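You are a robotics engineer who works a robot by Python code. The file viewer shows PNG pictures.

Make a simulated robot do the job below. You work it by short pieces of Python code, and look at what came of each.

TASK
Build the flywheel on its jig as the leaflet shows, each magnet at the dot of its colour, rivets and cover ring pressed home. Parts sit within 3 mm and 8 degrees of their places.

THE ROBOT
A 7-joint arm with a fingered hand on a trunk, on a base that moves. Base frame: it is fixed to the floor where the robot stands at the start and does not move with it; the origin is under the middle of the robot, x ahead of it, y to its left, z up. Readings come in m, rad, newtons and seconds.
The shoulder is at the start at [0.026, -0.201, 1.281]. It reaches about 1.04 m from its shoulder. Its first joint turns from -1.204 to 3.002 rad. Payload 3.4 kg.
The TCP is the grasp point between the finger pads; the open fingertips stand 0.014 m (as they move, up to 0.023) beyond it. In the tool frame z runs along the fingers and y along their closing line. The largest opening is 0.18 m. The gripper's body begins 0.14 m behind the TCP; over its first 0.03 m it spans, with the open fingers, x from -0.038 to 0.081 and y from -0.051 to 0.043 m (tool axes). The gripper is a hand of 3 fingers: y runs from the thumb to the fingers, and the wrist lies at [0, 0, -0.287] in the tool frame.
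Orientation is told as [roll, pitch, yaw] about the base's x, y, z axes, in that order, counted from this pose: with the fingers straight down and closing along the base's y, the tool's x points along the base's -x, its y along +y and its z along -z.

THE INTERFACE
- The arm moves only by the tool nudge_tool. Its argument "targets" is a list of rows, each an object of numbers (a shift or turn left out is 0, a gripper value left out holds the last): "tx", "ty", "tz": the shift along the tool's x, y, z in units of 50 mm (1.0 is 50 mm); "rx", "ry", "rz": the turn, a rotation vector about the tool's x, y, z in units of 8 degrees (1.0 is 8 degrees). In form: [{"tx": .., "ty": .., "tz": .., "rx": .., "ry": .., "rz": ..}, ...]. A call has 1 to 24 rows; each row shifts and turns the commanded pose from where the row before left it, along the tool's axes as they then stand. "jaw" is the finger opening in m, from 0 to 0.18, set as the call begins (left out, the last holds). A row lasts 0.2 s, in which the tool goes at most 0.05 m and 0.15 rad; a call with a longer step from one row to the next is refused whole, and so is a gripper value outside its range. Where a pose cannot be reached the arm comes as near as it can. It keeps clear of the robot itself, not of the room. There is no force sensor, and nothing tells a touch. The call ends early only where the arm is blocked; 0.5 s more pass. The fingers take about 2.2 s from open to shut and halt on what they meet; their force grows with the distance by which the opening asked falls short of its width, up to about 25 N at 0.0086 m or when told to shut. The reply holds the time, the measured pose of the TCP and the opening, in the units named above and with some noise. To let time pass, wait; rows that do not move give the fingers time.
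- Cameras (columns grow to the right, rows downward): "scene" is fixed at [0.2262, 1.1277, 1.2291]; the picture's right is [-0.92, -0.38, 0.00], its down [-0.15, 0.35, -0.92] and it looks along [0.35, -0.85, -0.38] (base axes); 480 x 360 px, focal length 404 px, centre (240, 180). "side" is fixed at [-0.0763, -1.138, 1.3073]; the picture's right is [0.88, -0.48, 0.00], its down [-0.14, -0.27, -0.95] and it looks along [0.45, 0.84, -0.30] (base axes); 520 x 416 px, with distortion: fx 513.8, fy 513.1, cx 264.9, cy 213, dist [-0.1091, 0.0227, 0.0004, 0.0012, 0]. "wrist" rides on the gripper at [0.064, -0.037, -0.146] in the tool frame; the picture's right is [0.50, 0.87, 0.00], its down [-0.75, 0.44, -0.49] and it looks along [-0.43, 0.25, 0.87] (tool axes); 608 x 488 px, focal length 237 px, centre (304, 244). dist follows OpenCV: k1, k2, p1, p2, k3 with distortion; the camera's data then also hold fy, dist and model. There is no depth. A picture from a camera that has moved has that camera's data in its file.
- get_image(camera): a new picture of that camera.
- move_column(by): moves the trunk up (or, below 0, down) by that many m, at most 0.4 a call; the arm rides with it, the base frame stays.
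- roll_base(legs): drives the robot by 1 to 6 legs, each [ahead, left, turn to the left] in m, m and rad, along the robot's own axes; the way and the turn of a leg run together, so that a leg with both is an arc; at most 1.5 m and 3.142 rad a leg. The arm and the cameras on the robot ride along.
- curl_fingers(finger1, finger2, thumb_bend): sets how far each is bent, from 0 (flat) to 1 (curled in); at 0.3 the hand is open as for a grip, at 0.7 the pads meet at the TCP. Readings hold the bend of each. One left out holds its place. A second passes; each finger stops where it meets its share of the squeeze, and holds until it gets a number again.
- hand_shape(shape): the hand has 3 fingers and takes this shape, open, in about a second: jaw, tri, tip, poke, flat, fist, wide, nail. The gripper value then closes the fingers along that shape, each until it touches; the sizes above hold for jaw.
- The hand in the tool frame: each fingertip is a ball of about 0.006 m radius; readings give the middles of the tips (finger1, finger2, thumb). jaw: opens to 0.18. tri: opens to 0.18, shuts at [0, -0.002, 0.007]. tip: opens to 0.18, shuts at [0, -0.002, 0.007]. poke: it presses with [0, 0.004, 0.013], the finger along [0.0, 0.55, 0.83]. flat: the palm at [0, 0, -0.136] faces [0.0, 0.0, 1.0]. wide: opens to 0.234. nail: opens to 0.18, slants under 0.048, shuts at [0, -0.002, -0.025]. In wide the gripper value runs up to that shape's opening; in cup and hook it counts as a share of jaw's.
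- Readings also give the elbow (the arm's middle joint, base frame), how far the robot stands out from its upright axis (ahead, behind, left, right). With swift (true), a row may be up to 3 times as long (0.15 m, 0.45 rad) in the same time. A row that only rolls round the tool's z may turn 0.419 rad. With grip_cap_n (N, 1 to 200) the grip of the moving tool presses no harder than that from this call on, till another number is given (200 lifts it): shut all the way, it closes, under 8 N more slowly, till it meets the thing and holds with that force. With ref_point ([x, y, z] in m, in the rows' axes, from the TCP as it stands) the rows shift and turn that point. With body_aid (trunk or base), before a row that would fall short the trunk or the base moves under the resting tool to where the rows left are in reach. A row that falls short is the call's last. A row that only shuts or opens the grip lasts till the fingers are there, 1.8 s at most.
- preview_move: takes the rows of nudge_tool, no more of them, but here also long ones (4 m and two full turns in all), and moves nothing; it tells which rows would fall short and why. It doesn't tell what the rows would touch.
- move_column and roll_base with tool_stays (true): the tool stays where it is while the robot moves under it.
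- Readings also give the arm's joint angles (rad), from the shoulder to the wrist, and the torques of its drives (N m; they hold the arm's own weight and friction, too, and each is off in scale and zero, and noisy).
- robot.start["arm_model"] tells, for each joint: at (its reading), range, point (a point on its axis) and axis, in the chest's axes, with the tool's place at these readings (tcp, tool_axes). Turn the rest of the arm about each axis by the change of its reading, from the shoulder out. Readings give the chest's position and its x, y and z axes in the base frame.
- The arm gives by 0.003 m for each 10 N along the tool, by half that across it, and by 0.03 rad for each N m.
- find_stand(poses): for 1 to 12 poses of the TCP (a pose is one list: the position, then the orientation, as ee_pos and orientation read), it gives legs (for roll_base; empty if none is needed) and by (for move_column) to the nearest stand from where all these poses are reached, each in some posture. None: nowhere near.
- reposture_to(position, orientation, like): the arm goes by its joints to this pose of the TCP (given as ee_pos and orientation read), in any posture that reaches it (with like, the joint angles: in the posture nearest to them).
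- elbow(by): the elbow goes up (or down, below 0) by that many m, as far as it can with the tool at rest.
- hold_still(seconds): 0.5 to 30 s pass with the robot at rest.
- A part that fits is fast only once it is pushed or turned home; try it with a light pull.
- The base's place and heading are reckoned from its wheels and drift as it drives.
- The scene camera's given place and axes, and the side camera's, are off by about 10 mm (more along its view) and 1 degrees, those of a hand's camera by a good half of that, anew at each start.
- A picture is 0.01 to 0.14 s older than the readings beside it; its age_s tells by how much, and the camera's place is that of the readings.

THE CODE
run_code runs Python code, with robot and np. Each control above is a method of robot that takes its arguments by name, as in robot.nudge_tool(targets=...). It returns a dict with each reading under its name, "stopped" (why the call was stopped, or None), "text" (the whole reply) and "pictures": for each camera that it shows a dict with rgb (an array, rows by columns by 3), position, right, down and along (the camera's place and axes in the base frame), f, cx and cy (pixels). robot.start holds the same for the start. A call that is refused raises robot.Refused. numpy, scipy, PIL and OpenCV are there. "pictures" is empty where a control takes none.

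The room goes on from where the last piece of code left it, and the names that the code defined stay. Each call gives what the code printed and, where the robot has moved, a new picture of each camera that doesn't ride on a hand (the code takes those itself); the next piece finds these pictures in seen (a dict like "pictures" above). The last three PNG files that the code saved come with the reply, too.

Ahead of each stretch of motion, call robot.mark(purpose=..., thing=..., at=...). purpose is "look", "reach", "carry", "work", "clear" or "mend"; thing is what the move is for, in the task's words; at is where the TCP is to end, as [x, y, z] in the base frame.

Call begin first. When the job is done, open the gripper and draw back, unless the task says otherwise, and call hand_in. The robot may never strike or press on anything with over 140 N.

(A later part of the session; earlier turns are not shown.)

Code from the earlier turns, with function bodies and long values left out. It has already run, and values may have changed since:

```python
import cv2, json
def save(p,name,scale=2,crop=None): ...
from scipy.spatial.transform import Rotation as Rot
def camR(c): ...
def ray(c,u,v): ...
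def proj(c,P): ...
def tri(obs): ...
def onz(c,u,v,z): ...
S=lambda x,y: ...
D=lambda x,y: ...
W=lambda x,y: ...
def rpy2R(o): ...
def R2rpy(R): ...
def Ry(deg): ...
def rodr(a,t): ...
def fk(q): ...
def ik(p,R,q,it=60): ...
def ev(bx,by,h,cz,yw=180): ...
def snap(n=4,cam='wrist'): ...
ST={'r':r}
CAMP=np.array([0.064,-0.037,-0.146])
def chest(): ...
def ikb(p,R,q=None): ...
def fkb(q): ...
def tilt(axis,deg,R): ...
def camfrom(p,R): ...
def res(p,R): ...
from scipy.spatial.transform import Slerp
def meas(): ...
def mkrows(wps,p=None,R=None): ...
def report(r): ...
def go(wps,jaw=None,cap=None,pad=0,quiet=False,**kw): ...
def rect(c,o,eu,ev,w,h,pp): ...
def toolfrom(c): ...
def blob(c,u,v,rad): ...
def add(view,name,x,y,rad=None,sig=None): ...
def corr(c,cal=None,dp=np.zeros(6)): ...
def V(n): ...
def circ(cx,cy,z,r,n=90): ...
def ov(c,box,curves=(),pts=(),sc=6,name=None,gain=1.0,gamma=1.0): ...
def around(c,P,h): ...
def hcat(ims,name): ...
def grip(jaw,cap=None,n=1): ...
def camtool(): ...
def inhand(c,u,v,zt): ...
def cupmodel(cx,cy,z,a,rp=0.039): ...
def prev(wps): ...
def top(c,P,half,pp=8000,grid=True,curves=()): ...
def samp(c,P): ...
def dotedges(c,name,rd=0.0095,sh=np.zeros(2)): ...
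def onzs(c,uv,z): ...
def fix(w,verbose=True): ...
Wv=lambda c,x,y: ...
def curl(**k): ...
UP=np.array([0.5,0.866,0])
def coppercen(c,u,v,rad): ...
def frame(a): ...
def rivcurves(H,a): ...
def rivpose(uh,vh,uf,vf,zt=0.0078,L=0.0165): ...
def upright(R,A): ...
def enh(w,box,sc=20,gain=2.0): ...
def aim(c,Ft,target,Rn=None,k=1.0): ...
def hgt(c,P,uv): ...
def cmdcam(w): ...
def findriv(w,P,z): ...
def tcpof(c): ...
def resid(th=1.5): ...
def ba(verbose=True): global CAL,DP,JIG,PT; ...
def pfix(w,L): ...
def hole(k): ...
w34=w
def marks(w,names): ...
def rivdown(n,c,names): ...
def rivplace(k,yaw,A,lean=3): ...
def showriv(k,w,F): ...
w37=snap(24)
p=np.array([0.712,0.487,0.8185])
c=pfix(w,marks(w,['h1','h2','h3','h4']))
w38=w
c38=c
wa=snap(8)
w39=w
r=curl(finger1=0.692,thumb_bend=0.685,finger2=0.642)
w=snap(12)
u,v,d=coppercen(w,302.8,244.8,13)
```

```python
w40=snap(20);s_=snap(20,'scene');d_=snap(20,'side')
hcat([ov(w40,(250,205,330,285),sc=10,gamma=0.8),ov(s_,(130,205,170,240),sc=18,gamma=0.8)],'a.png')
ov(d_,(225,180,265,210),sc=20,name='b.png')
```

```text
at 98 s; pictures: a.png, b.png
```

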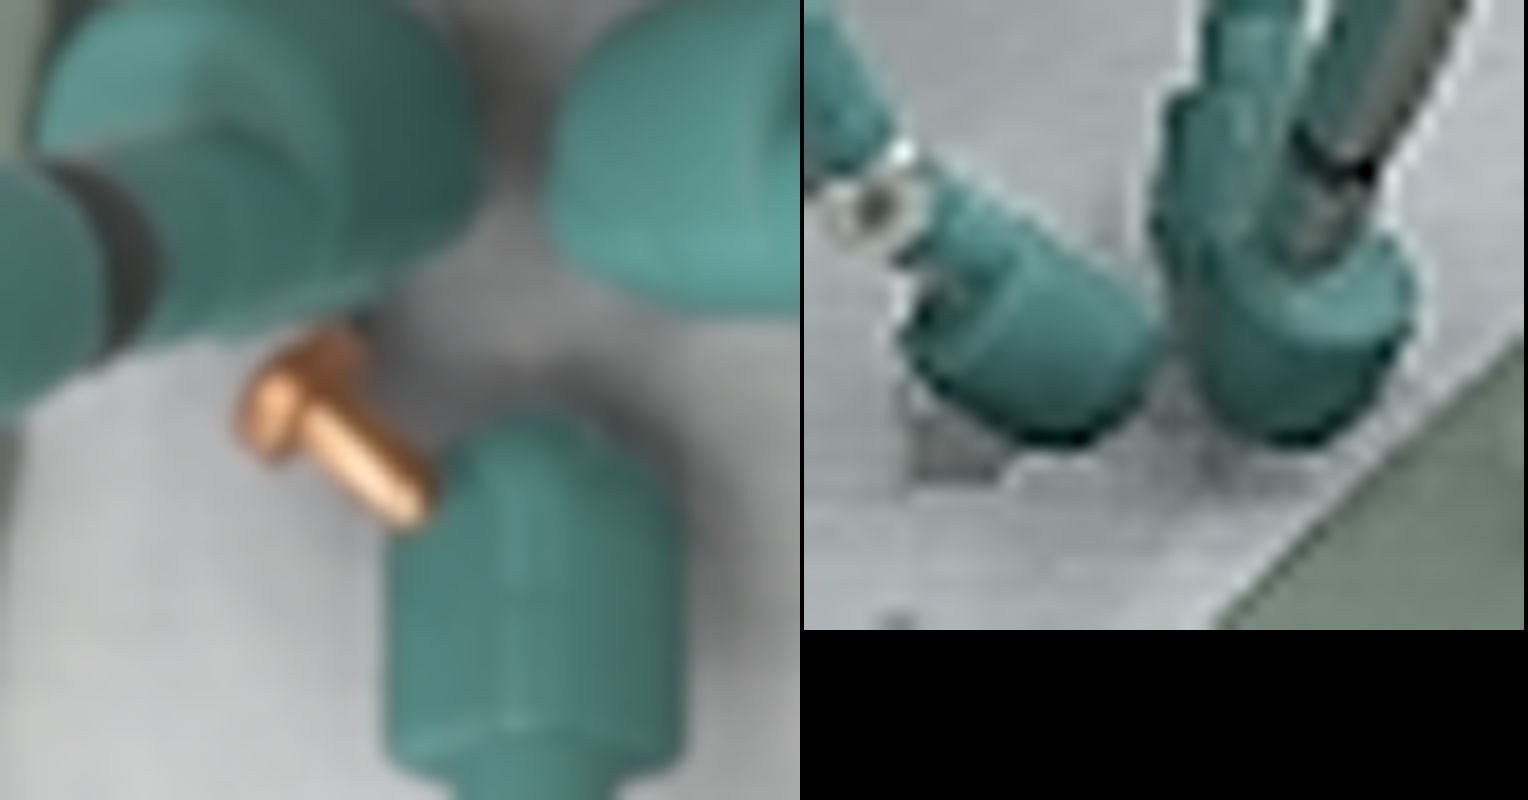

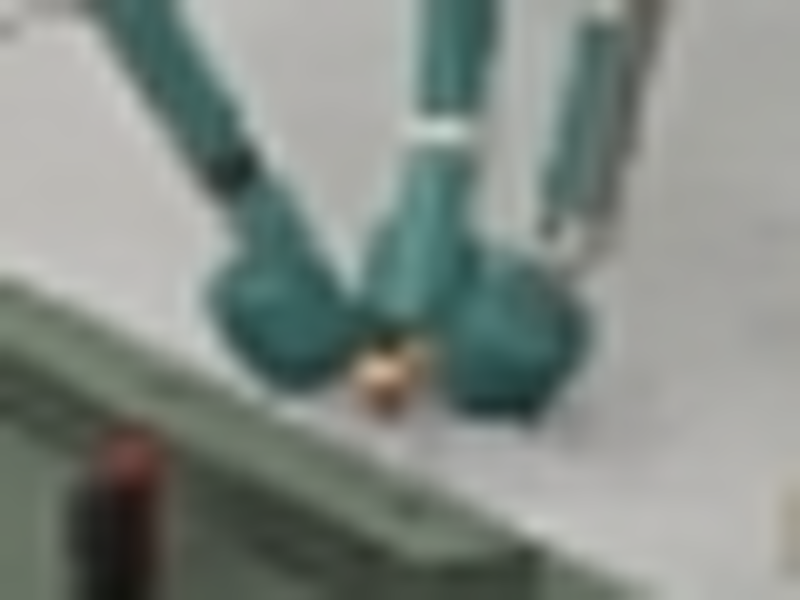

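```python
print(inhand(0,280,244.5,0.011),inhand(0,291,255.5,0.005))
d=ST['R']@UP;p0=ST['p'].copy()
robot.mark(purpose='mend',thing='rivet',at=(p0+d*0.012+[0,0,0.04]).tolist())
r=go([(p0+d*0.008+[0,0,0.001],None,0.004),(p0+d*0.012+[0,0,0.04],None,0.015)],pad=2)
w=snap(12);w41=w;c41=pfix(w,marks(w,['h1','h2','h3','h4']));print(c41['tcp']);s_=snap(12,'scene')
hcat([top(c41,[0.70,0.48,0.805],0.04,9000),ov(s_,(130,205,170,240),sc=18,gamma=0.8)],'a.png')
```

```text
[-0.0212 -0.0082  0.011 ] [-0.0222  0.0021  0.005 ]
t 99.9 pos [0.7227 0.4899 0.8558] err mm [-0.8 -0.7 -1. ] rot err deg [0.3  0.05 0.  ] w 0.0016 q [ 1.19  0.64 -1.2   1.16 -1.92  1.55 -1.76] stopped None
[0.723  0.4899 0.8556]
at 100 s; pictures: scene, side, a.png
```

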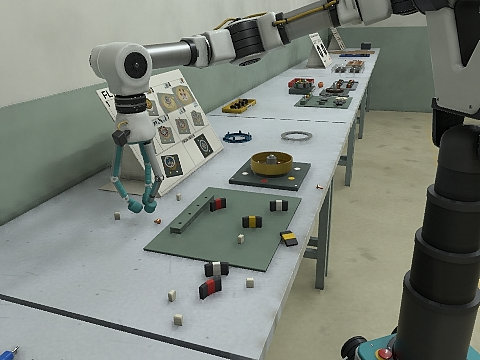

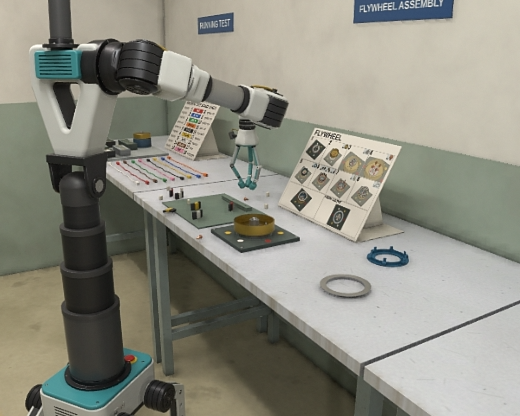

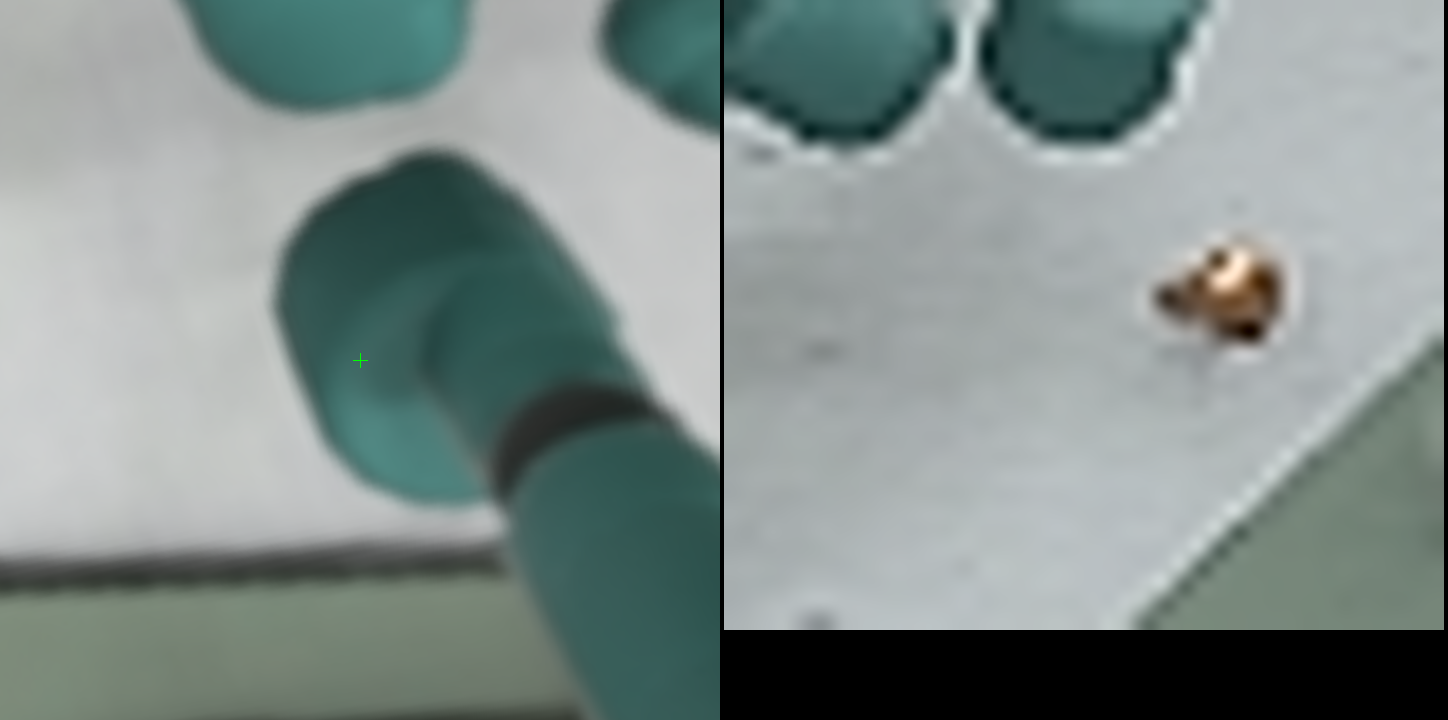

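```python
def onplane(u,v,off):
    o,d=ray(camtool(),u,v);n=np.array([0.5,-0.866,0]);s=(off-o@n)/(d@n);P=o+d*s;return np.array([P@[0.866,0.5,0],P[2]])*1000
for nm,rt,dj,kn in [('open',96,(938,332),(1023,453)),('cup',61,(867,361),(1017,452)),('56',34,(784,394),(931,463)),('40',27,(762,405),(906,468)),('28',20.7,(742,412),(883,473)),('hub',16.7,(729,417),(868,477)),('pinch',13,(718,421),(847,479)),('pinch2',10,(712,426),(847,483))]:
    a=onplane(dj[0]/2,dj[1]/2,0.0058);b=onplane(kn[0]/2,kn[1]/2,0.0072);t=np.array([rt,7.])
    print(nm,a.round(1),b.round(1),'len',np.linalg.norm(a-t).round(1),np.linalg.norm(b-a).round(1),'slant',np.degrees(np.arctan2(a[0]-t[0],t[1]-a[1])).round(0),np.degrees(np.arctan2(b[0]-a[0],a[1]-b[1])).round(0))
d_=snap(12,'side')
hcat([ov(w34,(350,185,480,260),sc=7),ov(w34,(280,240,330,400),sc=5),ov(d_,(215,110,275,205),sc=8)],'a.png')
```

```text
open [ 93.3 -29.6] [ 76.5 -80.2] len 36.7 53.3 slant -4.0 -18.0
cup [ 78.1 -26.6] [ 76.2 -79.5] len 37.7 52.9 slant 27.0 -2.0
56 [ 58.1 -22.1] [ 66.8 -73.9] len 37.8 52.5 slant 40.0 10.0
40 [ 51.9 -22. ] [ 63.5 -72.5] len 38.3 51.7 slant 41.0 13.0
28 [ 46.6 -20.3] [ 60.2 -71.2] len 37.6 52.7 slant 44.0 15.0
hub [ 43.  -19.4] [ 57.9 -70.6] len 37.2 53.3 slant 45.0 16.0
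pinch [ 39.8 -18.5] [ 55.  -68.7] len 37.0 52.5 slant 47.0 17.0
pinch2 [ 37.8 -19.6] [ 54.5 -69.7] len 38.5 52.9 slant 46.0 19.0
at 100 s; pictures: a.png
```

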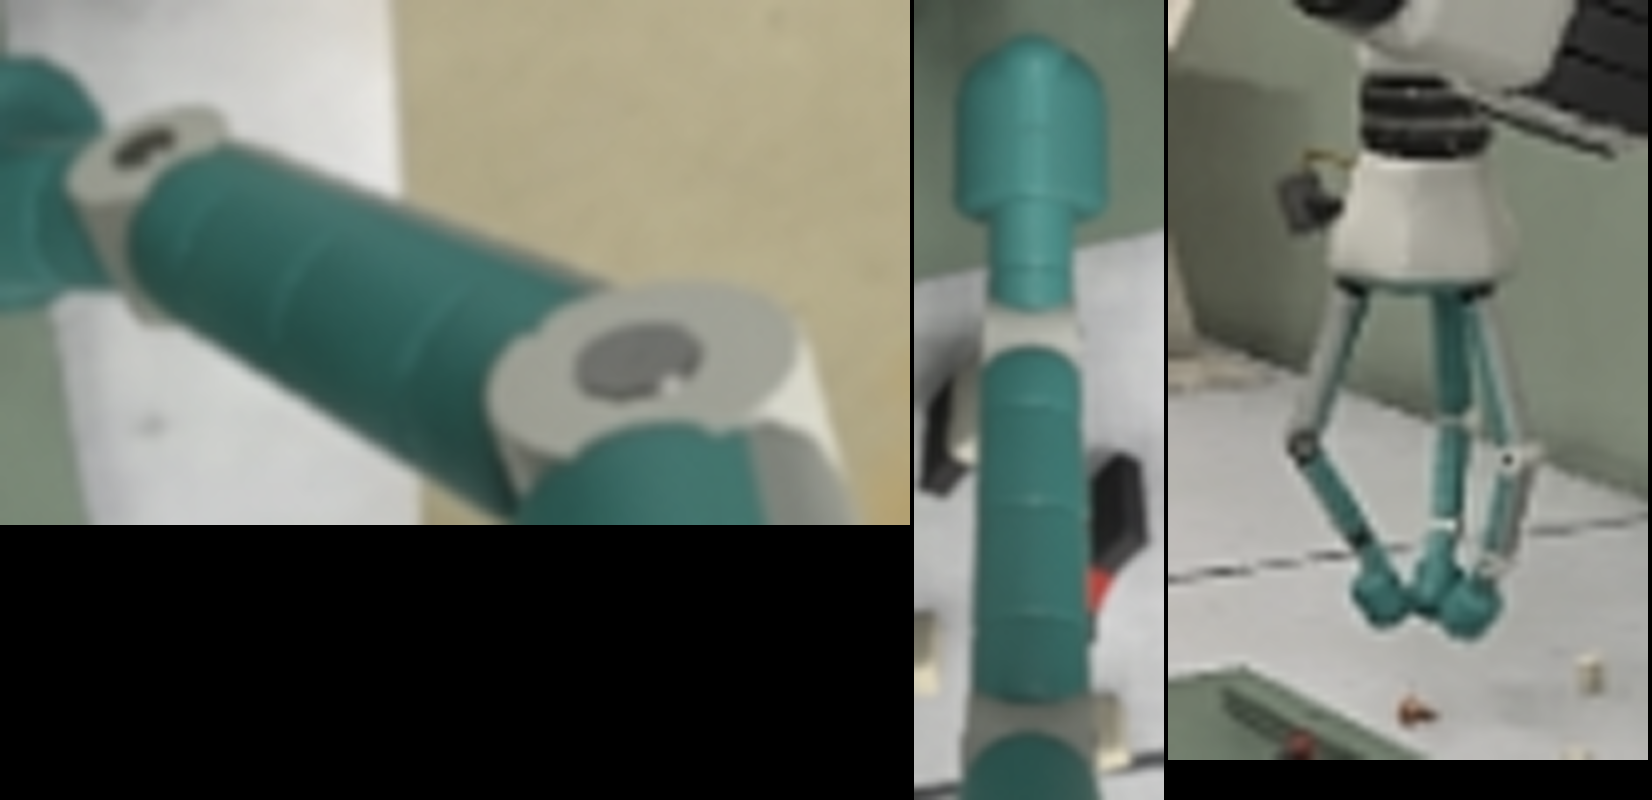

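```python
# calibrate fixed cameras' small offsets on known marks
sA=snap(8,'scene')
PA=onz(c38,280,244.5,0.8055);print('rough head',PA)
R=Ry(240);p=np.array([0.70,0.476,0.835])
robot.mark(purpose='mend',thing='rivet',at=[0.70,0.476,0.813])
r=go([(p,R,0.015)],jaw=0.03,pad=1)
w=snap(12);w42=w;c42=pfix(w,marks(w,['h1','h2','h3','h4']));print(c42['tcp'])
hcat([top(c42,[0.70,0.475,0.8045],0.03,12000),ov(w,(264,180,344,260),sc=9)],'a.png')
```

```text
rough head [0.6996 0.4688 0.8055]
t 101.0 pos [0.7001 0.4759 0.8343] err mm [ 0.1 -0.1 -0.7] rot err deg [-0.04  0.16  0.02] w 0.0296 q [ 1.13  0.67 -1.19  1.26 -1.94  1.54 -1.4 ] stopped None
[0.6999 0.4744 0.8334]
at 101 s; pictures: scene, side, a.png
```

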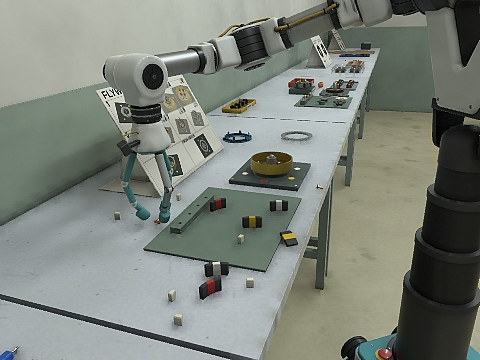

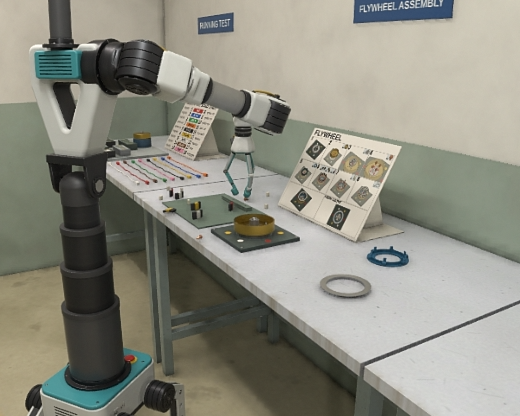

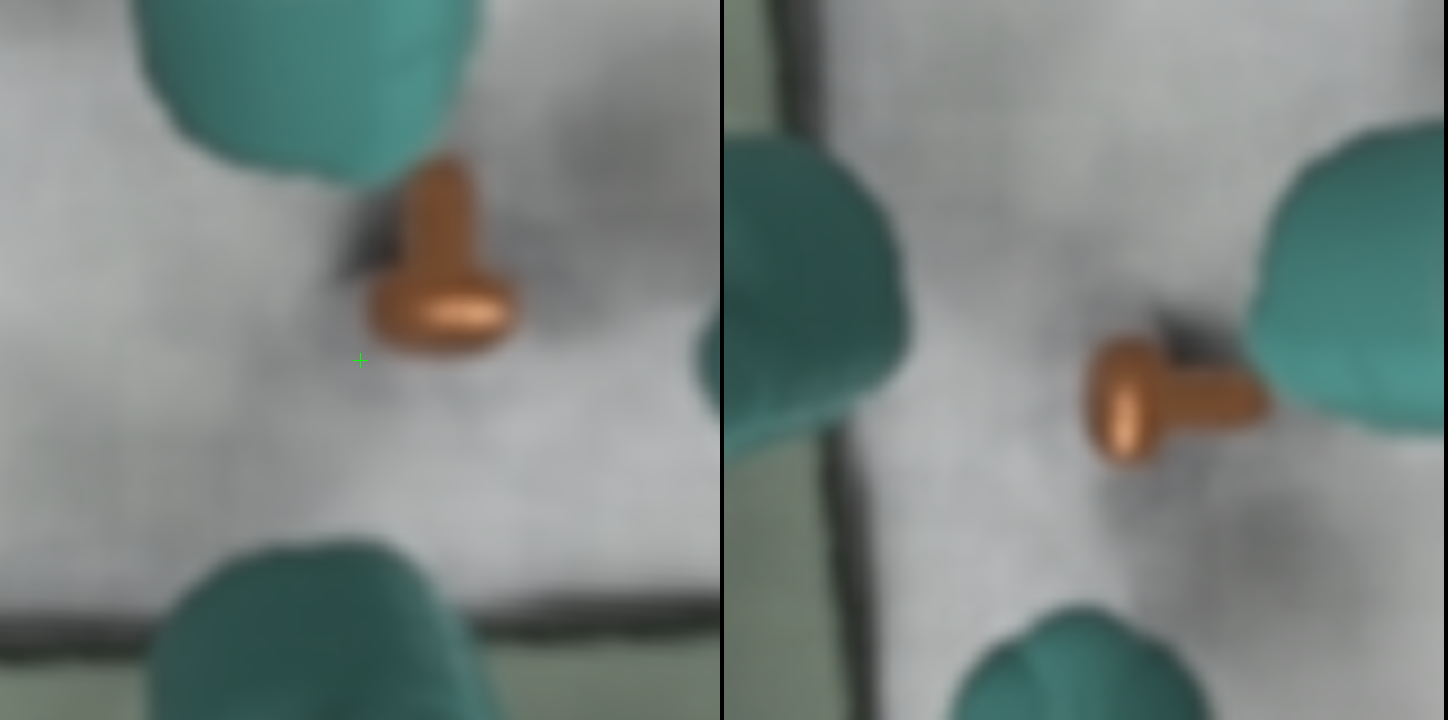

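```python
U2=np.array([-0.866,-0.5,0]);L2=np.array([-0.5,0.866,0])
R=Ry(211);band=np.array([0.7056,0.4685,0.8058]);PN=U2*0.0063+[0,0,0.007]
off=c42['tcp']-ST['p'];p=band-R@PN-off*0.6
r=go([(p+[0,0,0.008],R,0.01),(p,None,0.004)],jaw=0.026,cap=10,pad=1);print(r['fingertips'])
w=snap(12);c=pfix(w,marks(w,['h1','h2','h3','h4']));print(c['tcp'],p);w43=w;c43=c
def topt(w,P,half=0.02,pp=16000,fwd=None,pts=()):
    """view in the plane z=P[2] of the tool frame; up = -fwd"""
    ct=dict(camtool(),rgb=w['rgb']);ev=U2 if fwd is None else fwd;eu=np.cross(ev,[0,0,1.])
    im=np.ascontiguousarray(rect(ct,P-eu*half-ev*half,eu,ev,2*half,2*half,pp))
    for Q in list(pts)+[P]:
        d=np.array(Q)-P;cv2.drawMarker(im,(int((d@eu+half)*pp),int((d@ev+half)*pp)),(0,255,0),cv2.MARKER_CROSS,14,1)
    return im
hcat([topt(w,PN,pts=r['fingertips']),ov(w,(264,190,344,270),sc=8)],'a.png')
```

```text
t 102.5 pos [0.712  0.4682 0.8144] err mm [ 0.  -1.4  0.7] rot err deg [ 0.3   0.18 -0.37] w 0.0252 q [ 1.09  0.67 -1.16  1.22 -1.96  1.51 -0.94] stopped None
[[0.0162, 0.01, 0.007], [-0.0176, 0.0094, 0.0066], [0.0001, -0.0189, 0.0069]]
[0.711  0.4685 0.8138] [0.712  0.4696 0.8137]
at 102 s; pictures: scene, side, a.png
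```

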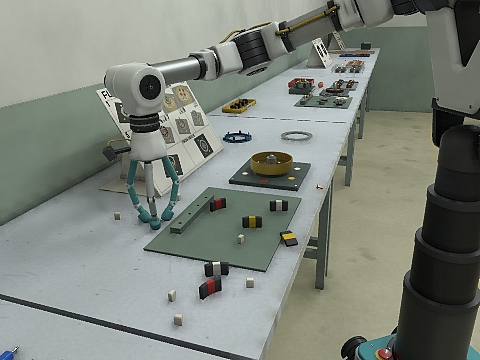

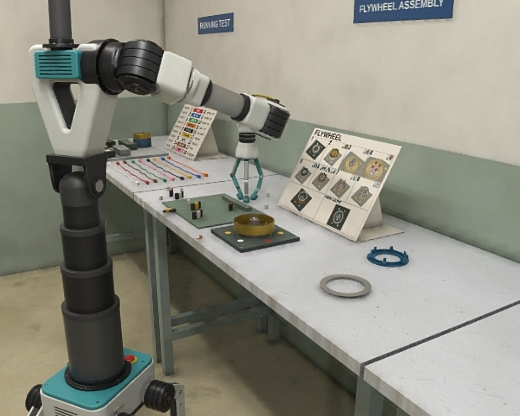

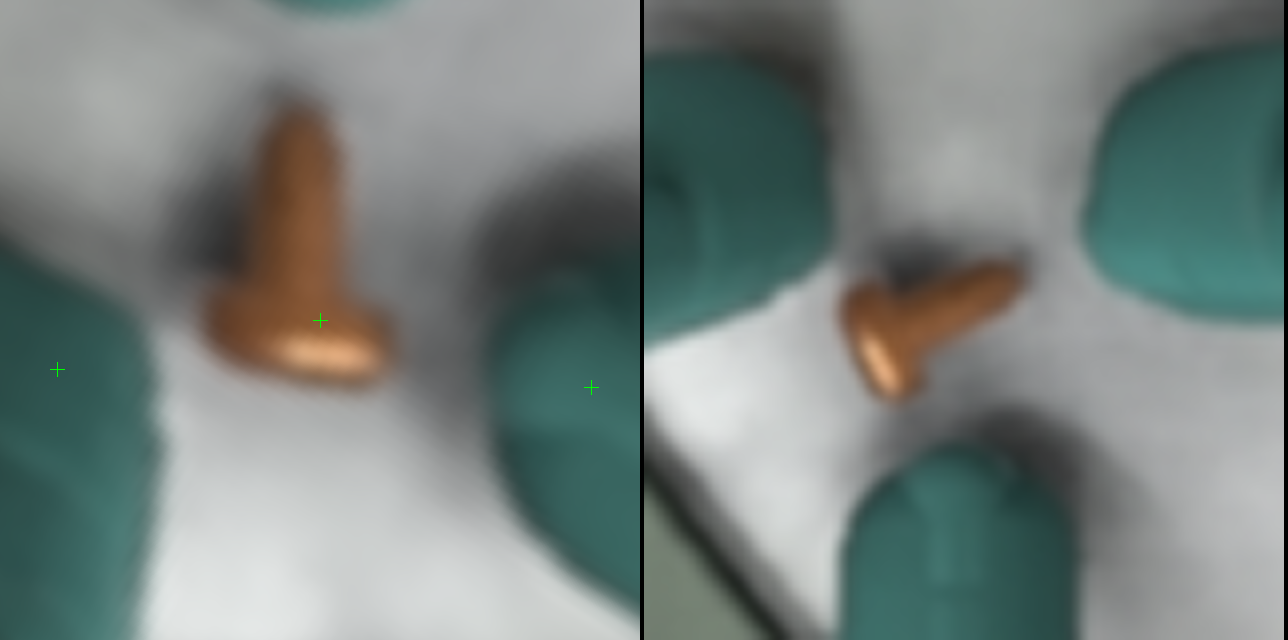

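```python
r=go([(ST['p']-ST['R']@L2*0.0007+[0,0,-0.0014],None)])
wa=snap(6)
r=curl(finger2=0.684,thumb_bend=0.684)
wb=snap(8)
r=go([(ST['p']+[0,0,0.007],None,0.004)]);print(r['fingertips'])
wc=snap(8)
hcat([topt(x,PN,0.016,15000) for x in(wa,wb,wc)],'a.png')
```

```text
t 102.8 pos [0.7121 0.4685 0.8143] err mm [ 0.2 -1.8  2. ] rot err deg [ 0.15  0.09 -0.26] w 0.0257 q [ 1.09  0.67 -1.16  1.21 -1.96  1.51 -0.94] stopped None
t 104.2 pos [0.7114 0.4692 0.8148] err mm [-0.5 -1.1  2.5] rot err deg [ 0.19  0.25 -0.26] w 0.0112 q [ 1.09  0.66 -1.16  1.21 -1.96  1.51 -0.94] stopped None
tips [[0.0162, 0.01, 0.007], [-0.0132, 0.0075, 0.0076], [-0.0001, -0.0109, 0.0056]] [0.64, 0.66, 0.67]
t 105.3 pos [0.7124 0.4686 0.8193] err mm [ 0.5 -1.7 -0. ] rot err deg [ 0.25  0.15 -0.26] w 0.0122 q [ 1.09  0.67 -1.16  1.22 -1.96  1.52 -0.94] stopped None
[[0.0162, 0.01, 0.007], [-0.0125, 0.0067, 0.0081], [0.0005, -0.0124, 0.0075]]
at 105 s; pictures: scene, side, a.png
```

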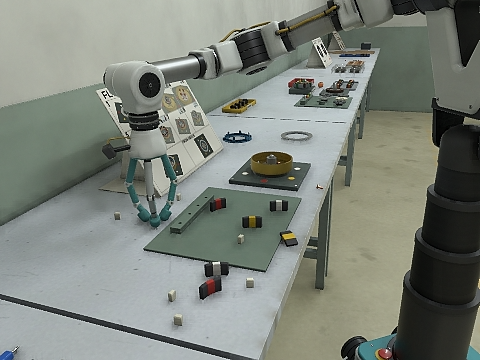

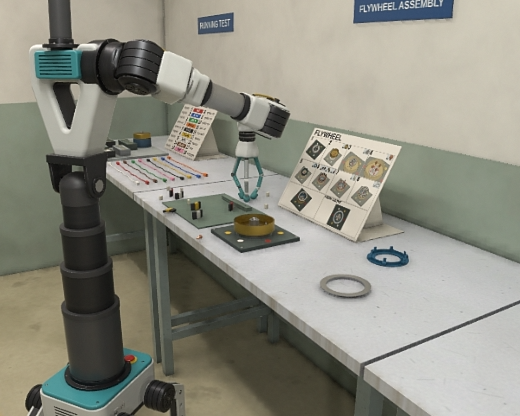

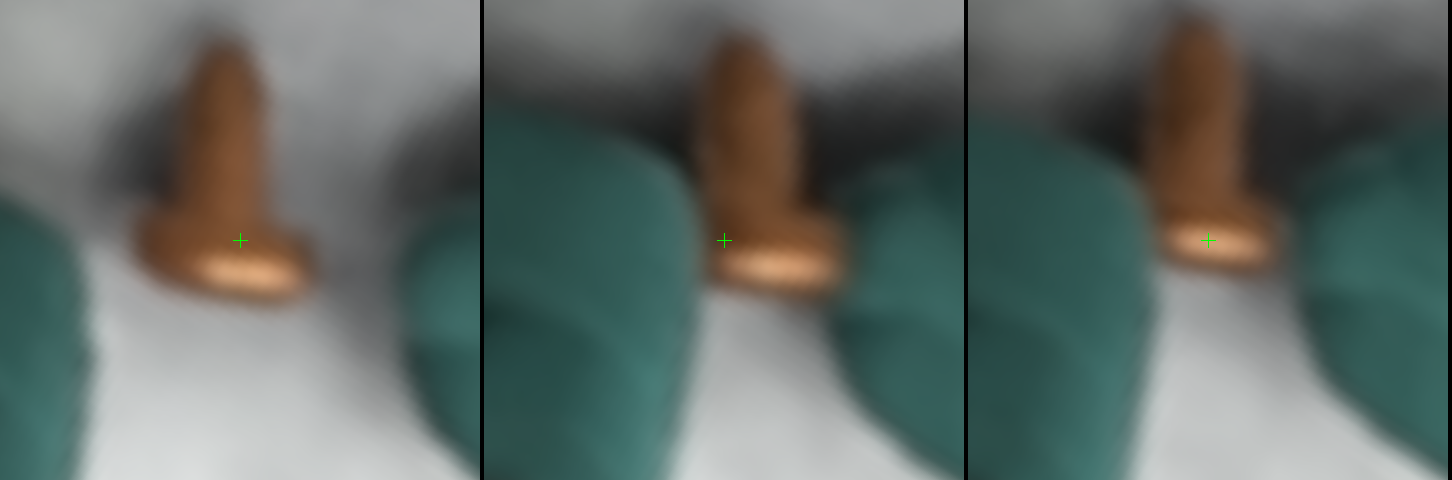

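```python
r=curl(finger2=0.652,thumb_bend=0.652)
r=go([(ST['p']+ST['R']@L2*0.0012+[0,0,-0.0046],None,0.004)])
wa=snap(6);c=pfix(wa,marks(wa,['h1','h2','h3','h4']));print(c['tcp'])
hcat([topt(wa,PN+[0,0,0.0022],0.016,15000,pts=r['fingertips'])],'a.png')
```

```text
t 106.2 pos [0.7124 0.4691 0.8198] err mm [ 0.5 -1.2  0.5] rot err deg [ 0.25  0.15 -0.26] w 0.0168 q [ 1.09  0.67 -1.16  1.22 -1.96  1.52 -0.94] stopped None
tips [[0.0162, 0.01, 0.007], [-0.015, 0.0093, 0.0074], [-0.0002, -0.0165, 0.007]] [0.64, 0.65, 0.65]
t 107.0 pos [0.712  0.4677 0.8155] err mm [ 0.  -1.4  0.8] rot err deg [ 0.25  0.15 -0.26] w 0.0168 q [ 1.09  0.67 -1.16  1.22 -1.96  1.51 -0.94] stopped None
[0.7114 0.4685 0.8141]
at 107 s; pictures: scene, side, a.png
```

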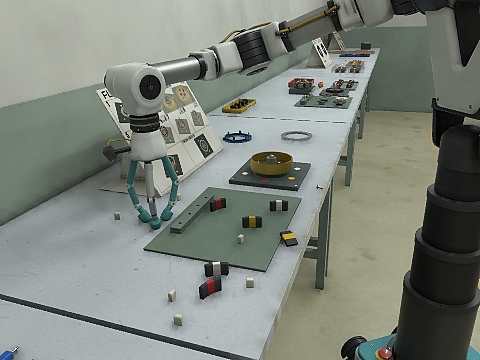

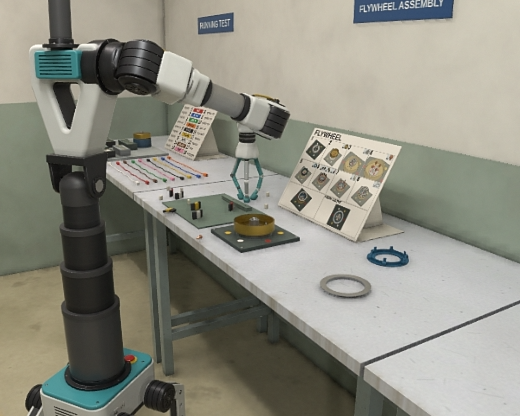

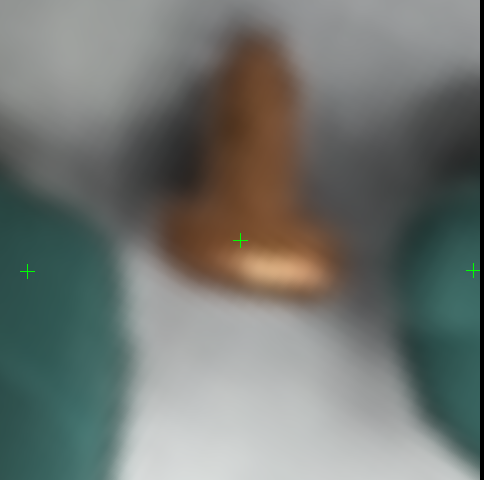

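```python
r=curl(finger2=0.686,thumb_bend=0.686)
wb=snap(8)
r=go([(ST['p']+[0,0,0.006],None,0.003)]);print(r['fingertips'])
wc=snap(8)
hcat([topt(x,PN+[0,0,0.0022],0.016,15000) for x in(wa,wb,wc)],'a.png')
```

```text
t 108.3 pos [0.7121 0.4675 0.8154] err mm [ 0.1 -1.6  0.7] rot err deg [ 0.25  0.15 -0.26] w 0.0107 q [ 1.09  0.67 -1.16  1.22 -1.96  1.51 -0.94] stopped None
tips [[0.0162, 0.01, 0.007], [-0.009, 0.0082, 0.0064], [0.0001, -0.0092, 0.0074]] [0.64, 0.68, 0.68]
t 109.2 pos [0.7126 0.4682 0.8205] err mm [ 0.6 -0.9 -0.2] rot err deg [ 0.15  0.09 -0.26] w 0.0121 q [ 1.09  0.67 -1.16  1.22 -1.96  1.52 -0.94] stopped None
[[0.0162, 0.01, 0.007], [-0.0109, 0.0054, 0.0071], [-0.0006, -0.0106, 0.0068]]
at 109 s; pictures: scene, side, a.png
```

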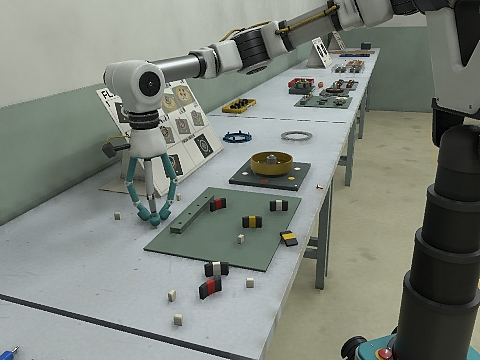

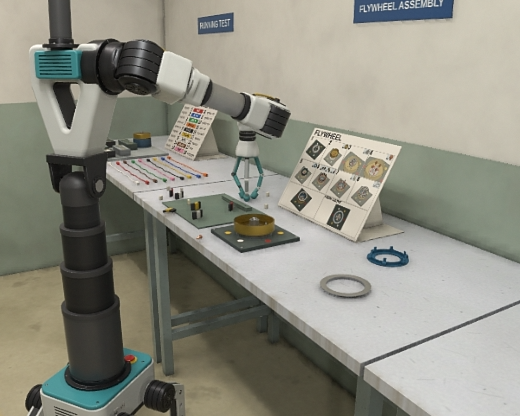

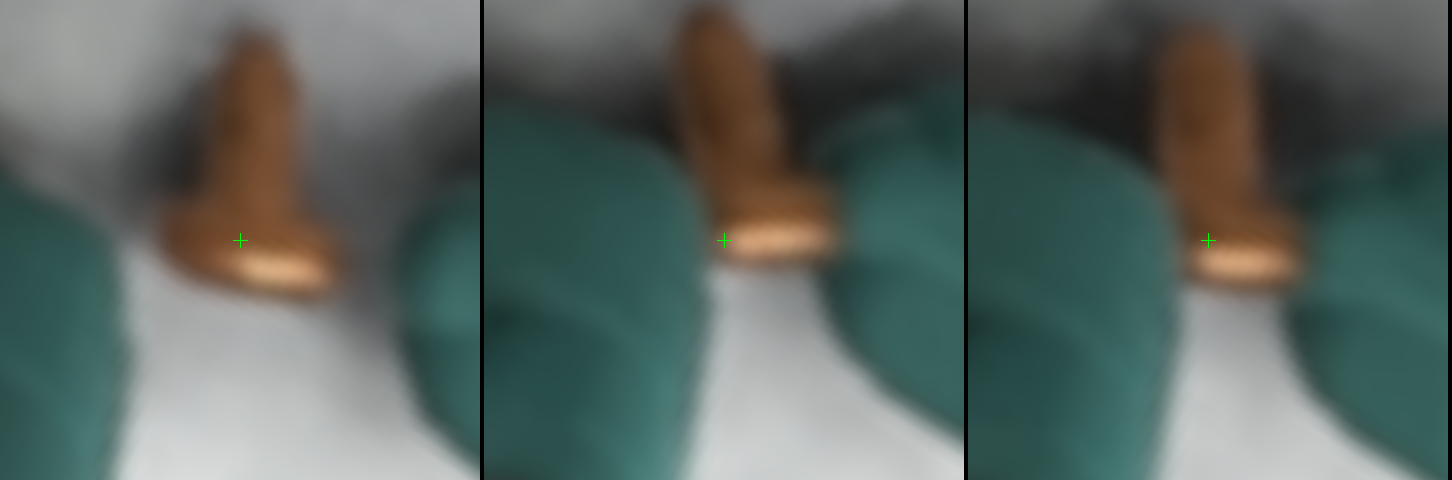

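```python
R=Ry(260);p=np.array([0.745,0.57,0.8140])-R@PN
robot.mark(purpose='mend',thing='rivet',at=p.tolist())
r=go([(p+[0,0,0.001],R,0.03)]);print(r['fingertips'])
wd=snap(8)
hcat([topt(x,PN+[0,0,0.0022],0.016,15000) for x in(wc,wd)],'a.png')
```

```text
t 110.9 pos [0.75   0.5748 0.8242] err mm [ 1.  -0.   2.2] rot err deg [-0.01 -0.06 -0.04] w 0.0121 q [ 1.25  0.34 -1.23  0.67 -1.95  1.45 -1.98] stopped None
[[0.0162, 0.01, 0.007], [-0.0109, 0.0054, 0.0071], [-0.0006, -0.0106, 0.0068]]
at 111 s; pictures: scene, side, a.png
```

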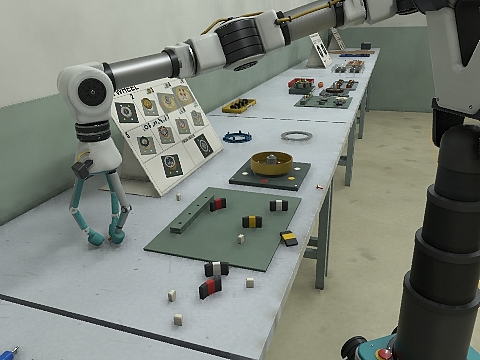

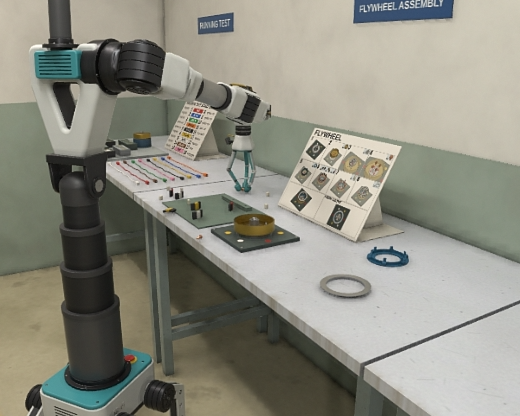

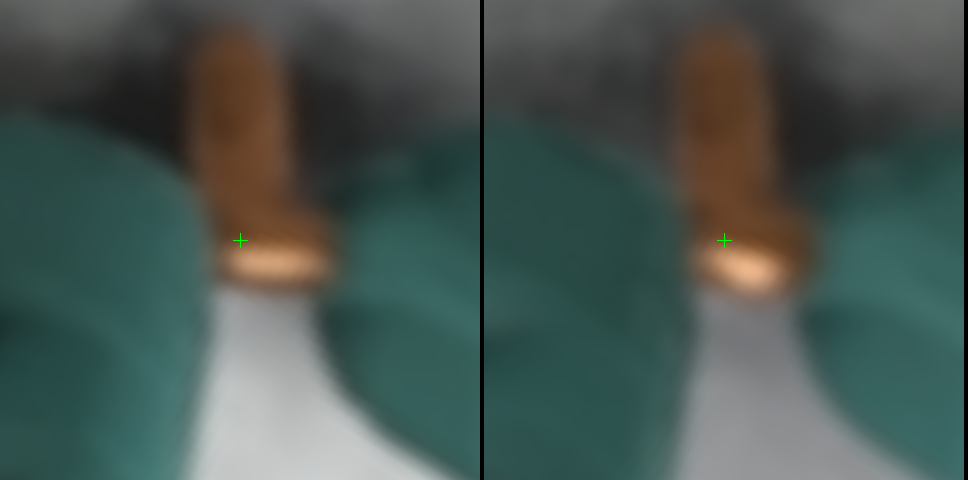

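```python
def az(d): return np.array([np.cos(np.radians(d)),np.sin(np.radians(d)),0])
def lean(azd,deg,R): return tilt(np.cross([0,0,1],az(azd)),deg,R)
RLn=lean(230,56,Ry(260));Pp=np.array([0.745,0.57,0.8065])
print('cam z',(Pp-RLn@PN+RLn@CAMP),'wrist',Pp-RLn@PN+RLn@[0,0,-0.287])
for a2 in(155,137,119):
    RP=lean(a2,-14,Ry(a2+30));pp=hole(1)+[0,0,0.013]-RP@PN
    wps=[(Pp+[0,0,0.008]-RLn@PN,RLn),(Pp+[-0.03,-0.05,0.07]-RLn@PN,lean(225,40,Ry(255))),(pp+[0.02,0.08,0.06],RP),(pp,RP)]
    rows=[];p_,R_=ST['p'],ST['R']
    for w_ in wps:
        t=R_.T@(w_[0]-p_)/0.05;rv=Rot.from_matrix(R_.T@w_[1]).as_rotvec()/np.radians(8);rows.append(dict(zip(['tx','ty','tz','rx','ry','rz'],map(float,np.r_[t,rv]))));p_,R_=w_
    print(a2,robot.preview_move(targets=rows)['text'])
    print('open finger',pp+RP@[0.118,0.068,-0.014]-[0,0,0.007])
q=np.array(ST['r']['joint angles'])
for w_ in wps:
    q,e,m=ikb(w_[0],w_[1],q);print(q.round(2),round(e,4),round(m,2),fkb(q)[2][3])
```

```text
cam z [0.6299 0.5325 0.9279] wrist [0.5906 0.386  0.9761]
155 every row is in reach
fingertips at the last pose, as now bent (base frame): [[0.563, 0.115, 0.839], [0.536, 0.117, 0.846], [0.545, 0.134, 0.845]]
open finger [0.6707 0.0665 0.8244]
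137 every row is in reach
fingertips at the last pose, as now bent (base frame): [[0.558, 0.109, 0.839], [0.534, 0.119, 0.845], [0.548, 0.133, 0.845]]
open finger [0.6456 0.0293 0.8244]
119 every row is in reach
fingertips at the last pose, as now bent (base frame): [[0.552, 0.104, 0.839], [0.532, 0.122, 0.846], [0.549, 0.13, 0.845]]
open finger [0.6103 0.0017 0.8244]
[ 0.47  0.7  -0.66  1.68 -2.8   0.75 -1.51] 0.0 0.06 [0.5139 0.0346 1.0156]
[ 1.01  0.93 -1.18  1.84 -2.44  1.08 -1.21] 0.0 0.42 [0.5985 0.0317 1.1503]
[ 0.52  1.71 -0.89  2.1  -1.44  1.04  0.02] 0.0 0.41 [ 0.4938 -0.1782  1.3148]
[ 0.36  1.87 -1.1   2.09 -1.35  0.68 -0.23] 0.0 0.42 [ 0.4727 -0.184   1.3685]
at 111 s; pictures: scene, side
```

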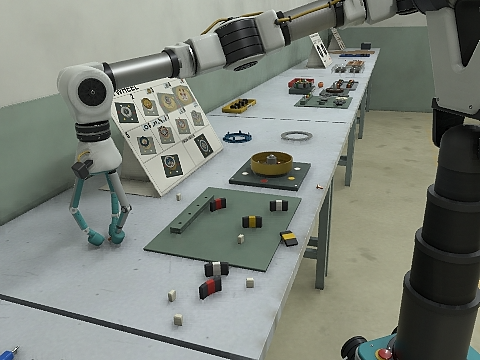

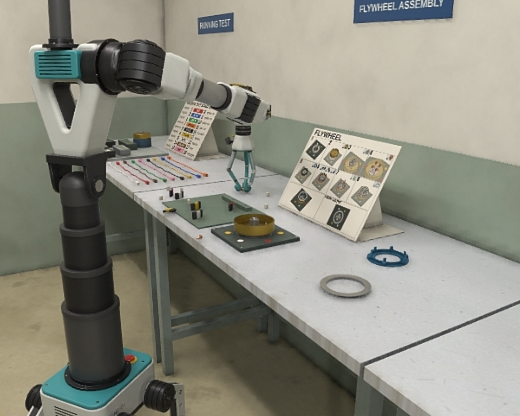

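```python
R=Ry(280);p=np.array([0.745,0.57,0.8068])-R@PN
r=go([(p+[0,0,0.004],R,0.01),(p,None,0.002)])
wa=snap(6);ca=pfix(wa,marks(wa,['h1','h2','h3','h4']));print(ca['tcp'])
r=curl(finger2=0.652,thumb_bend=0.652)
wb=snap(8)
hcat([topt(x,PN+[0,0,0.0015],0.016,15000) for x in(wd,wa,wb)],'a.png')
RLn=lean(250,56,Ry(280));q=np.array(ST['r']['joint angles'])
print(ikb(np.array([0.745,0.57,0.8145])-RLn@PN,RLn,q))
```

```text
t 112.1 pos [0.7469 0.5753 0.8154] err mm [-0.3 -0.6  1.6] rot err deg [0.09 0.13 0.02] w 0.0119 q [ 1.24  0.34 -1.25  0.66 -1.93  1.44 -2.33] stopped None
[0.7467 0.5743 0.8141]
t 113.5 pos [0.7477 0.5747 0.8165] err mm [ 0.5 -1.2  2.7] rot err deg [ 0.   -0.   -0.04] w 0.0153 q [ 1.25  0.34 -1.25  0.66 -1.93  1.44 -2.33] stopped None
tips [[0.0162, 0.01, 0.007], [-0.013, 0.0076, 0.0077], [0.0005, -0.0163, 0.007]] [0.64, 0.66, 0.65]
(array([ 0.9516,  0.9224, -1.3975,  1.4294, -1.9571,  0.2051, -2.043 ]), np.float64(2.8465047535963916e-13), np.float64(0.9052060586262838))
at 113 s; pictures: scene, side, a.png
```

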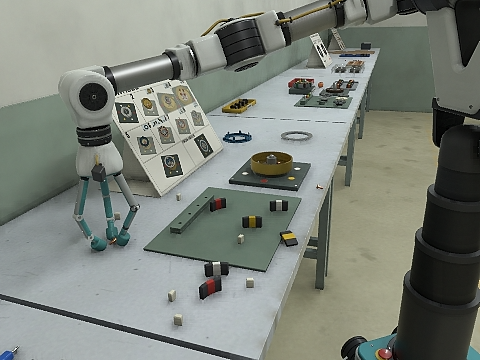

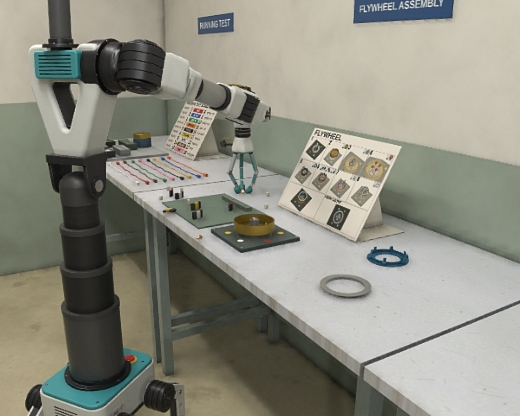

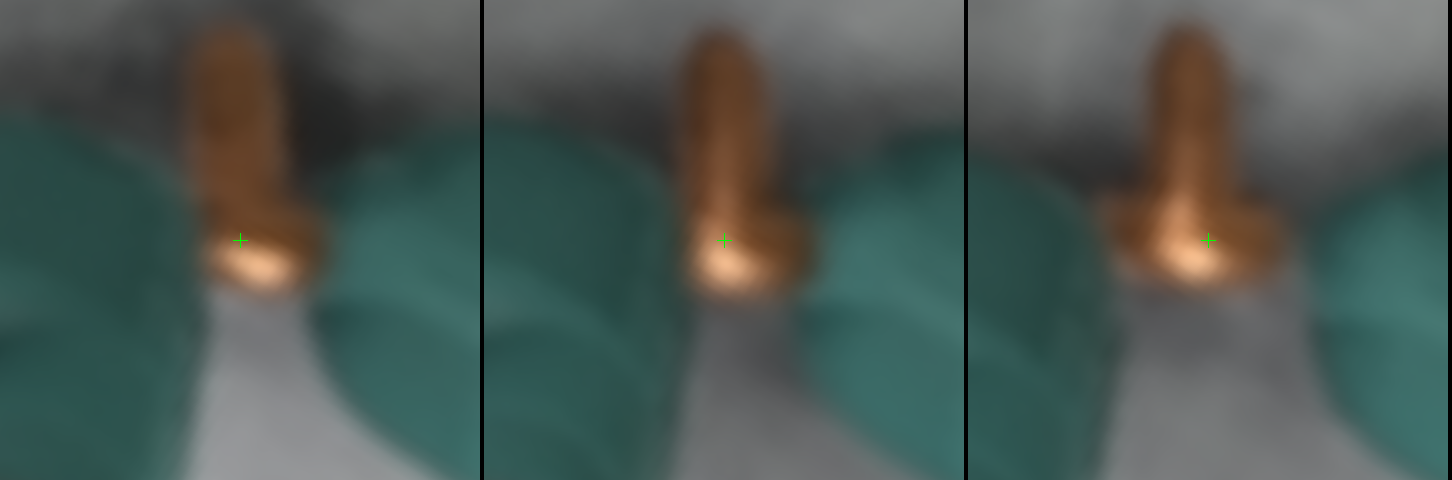

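```python
def avgtcp(w): return (tcpof(corr(w))+np.array(ST['r']['ee_pos']))/2
t=avgtcp(wb);hd=t+ST['R']@(PN+[0,0,t[2]-0.8055-0.007]-L2*0.0005+U2*0.0001);print(t,hd)
HA=hd.copy()
def arc(Pw,Pt,R0_,R1_,n,lift=lambda s:0):
    sl=Slerp([0,1],Rot.from_matrix([R0_,R1_]));return [(Pw+[0,0,lift(s)]-sl(s).as_matrix()@Pt,sl(s).as_matrix()) for s in np.linspace(0,1,n+1)[1:]]
axA=np.cos(np.radians(17))*az(70)-np.array([0,0,np.sin(np.radians(17))])
band=HA+axA*0.0014+[0,0,0.0012]
wps=arc(band,PN,ST['R'],RLn,8,lambda s:0.008 if s<1 else 0.007)
print(prev(wps))
r=go(wps)
r=curl(finger1=0.02)
print(r['elbow'])
w=snap(10);save(w,'w.png',2);w44=w
```

```text
[0.7484 0.5747 0.8154] [0.7457 0.5688 0.8055]
every row is in reach
fingertips at the last pose, as now bent (base frame): [[0.751, 0.582, 0.834], [0.758, 0.565, 0.811], [0.733, 0.573, 0.812]]
t 116.3 pos [0.7442 0.5679 0.8229] err mm [-1.2 -0.   0.5] rot err deg [ 0.23 -0.07 -0.08] w 0.0173 q [ 0.7   0.87 -1.04  1.44 -1.97  0.34 -2.23] stopped None
t 117.6 pos [0.744  0.568  0.8229] err mm [-1.4  0.1  0.5] rot err deg [ 0.11 -0.08 -0.04] w 0.0517 q [ 0.7   0.87 -1.04  1.44 -1.97  0.34 -2.23] stopped None
tips [[0.0479, 0.0281, 0.0108], [-0.0153, 0.0075, 0.007], [0.0001, -0.0176, 0.0067]] [0.48, 0.65, 0.65]
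[0.5599, 0.0153, 1.0826]
at 118 s; pictures: scene, side, w.png
```

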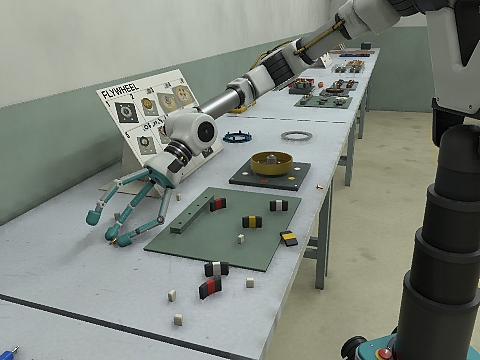

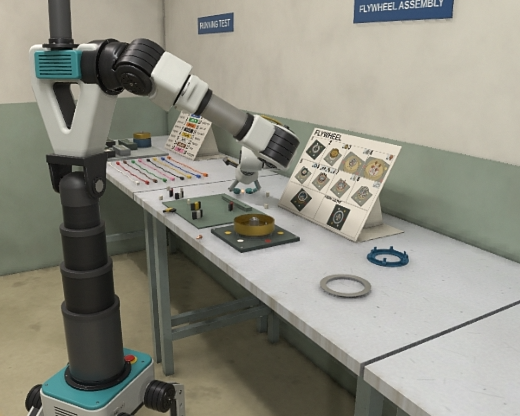

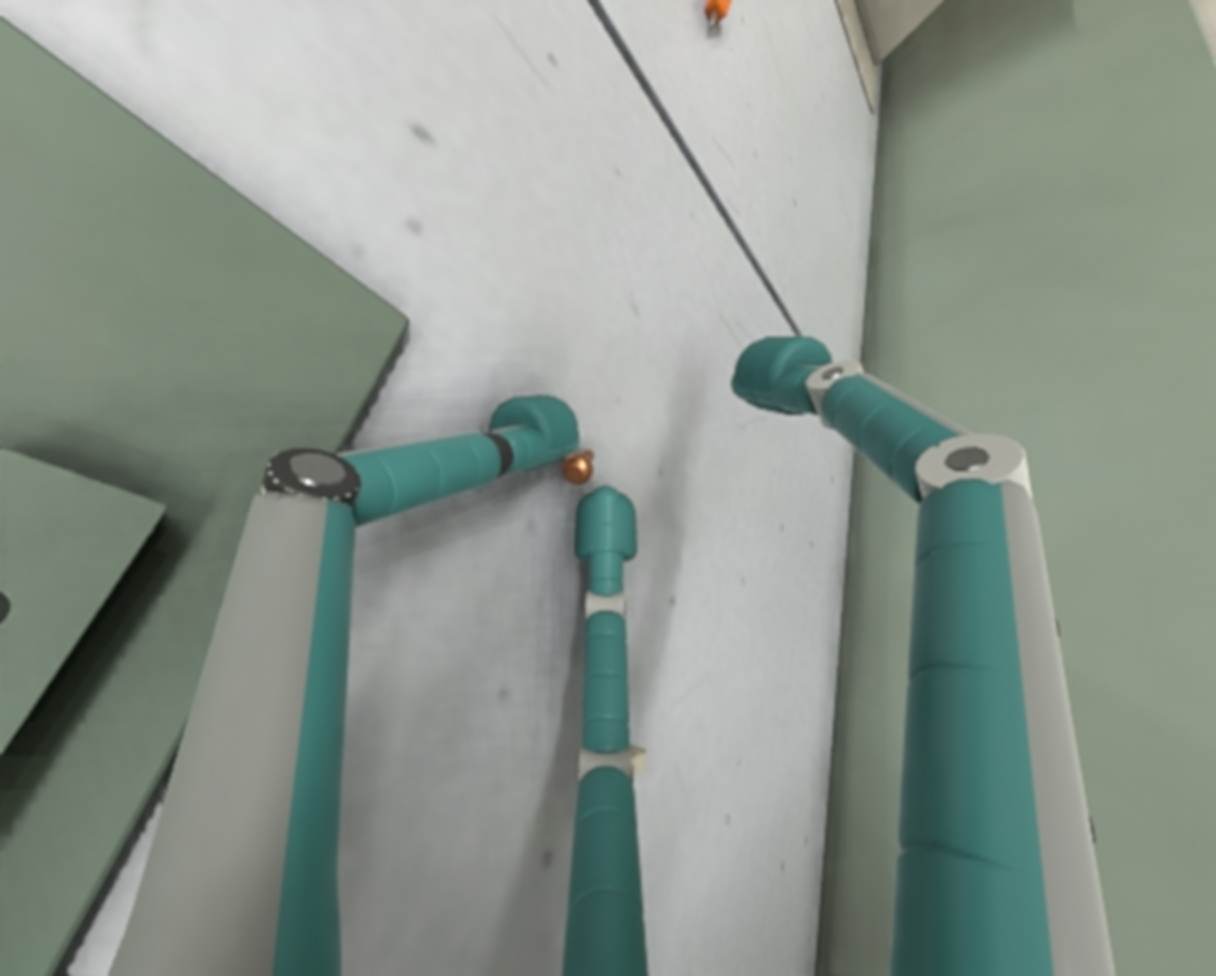

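```python
PROF=[(-0.003,0.0037),(-0.002,0.005),(-0.0005,0.0057),(0.002,0.00575),(0.0022,0.00245),(0.011,0.00245),(0.0136,0.0014)]
def rivcurves(H,a,idx=(0,3,5,6)):
    a,e1,e2=frame(np.array(a,float));t=np.linspace(0,2*np.pi,30)[:,None]
    return [H+a*PROF[i][0]+PROF[i][1]*(np.cos(t)*e1+np.sin(t)*e2) for i in idx]
def avgcam(w):
    c=corr(w);c['position']=c['position']+avgtcp(w)-tcpof(c);c['tcp']=tcpof(c);c['Rt']=camR(c)@camR(camtool()).T;return c
c=avgcam(w44);print(c['tcp'],c['tcp']-ST['p'])
u,v,d=coppercen(w44,288.5,234.3,9.5);print(u,v,d,proj(c,HA),onz(c,u,v,0.8058),HA)
print(tri([(c,u,v),(avgcam_b:=dict(corr(wb),position=corr(wb)['position']+np.array([0.7484,0.5747,0.8154])-tcpof(corr(wb))),*proj(camtool(),PN+[0,0,0.0028]-L2*0.0005+U2*0.0001)[0])]))
hcat([ov(c,(270,212,320,262),rivcurves(HA,axA),sc=14),ov(c,(270,212,320,262),sc=14,gamma=0.8)],'a.png')
```

```text
[0.7448 0.5682 0.8221] [-0.0006  0.0002 -0.0004]
288.937257918536 234.27983011393928 16.493924558135035 [[288.3689 236.7573]] [0.7452 0.5706 0.8058] [0.7457 0.5688 0.8055]
(array([0.7448, 0.5698, 0.8072]), [0.0005, 0.0005])
at 118 s; pictures: a.png
```

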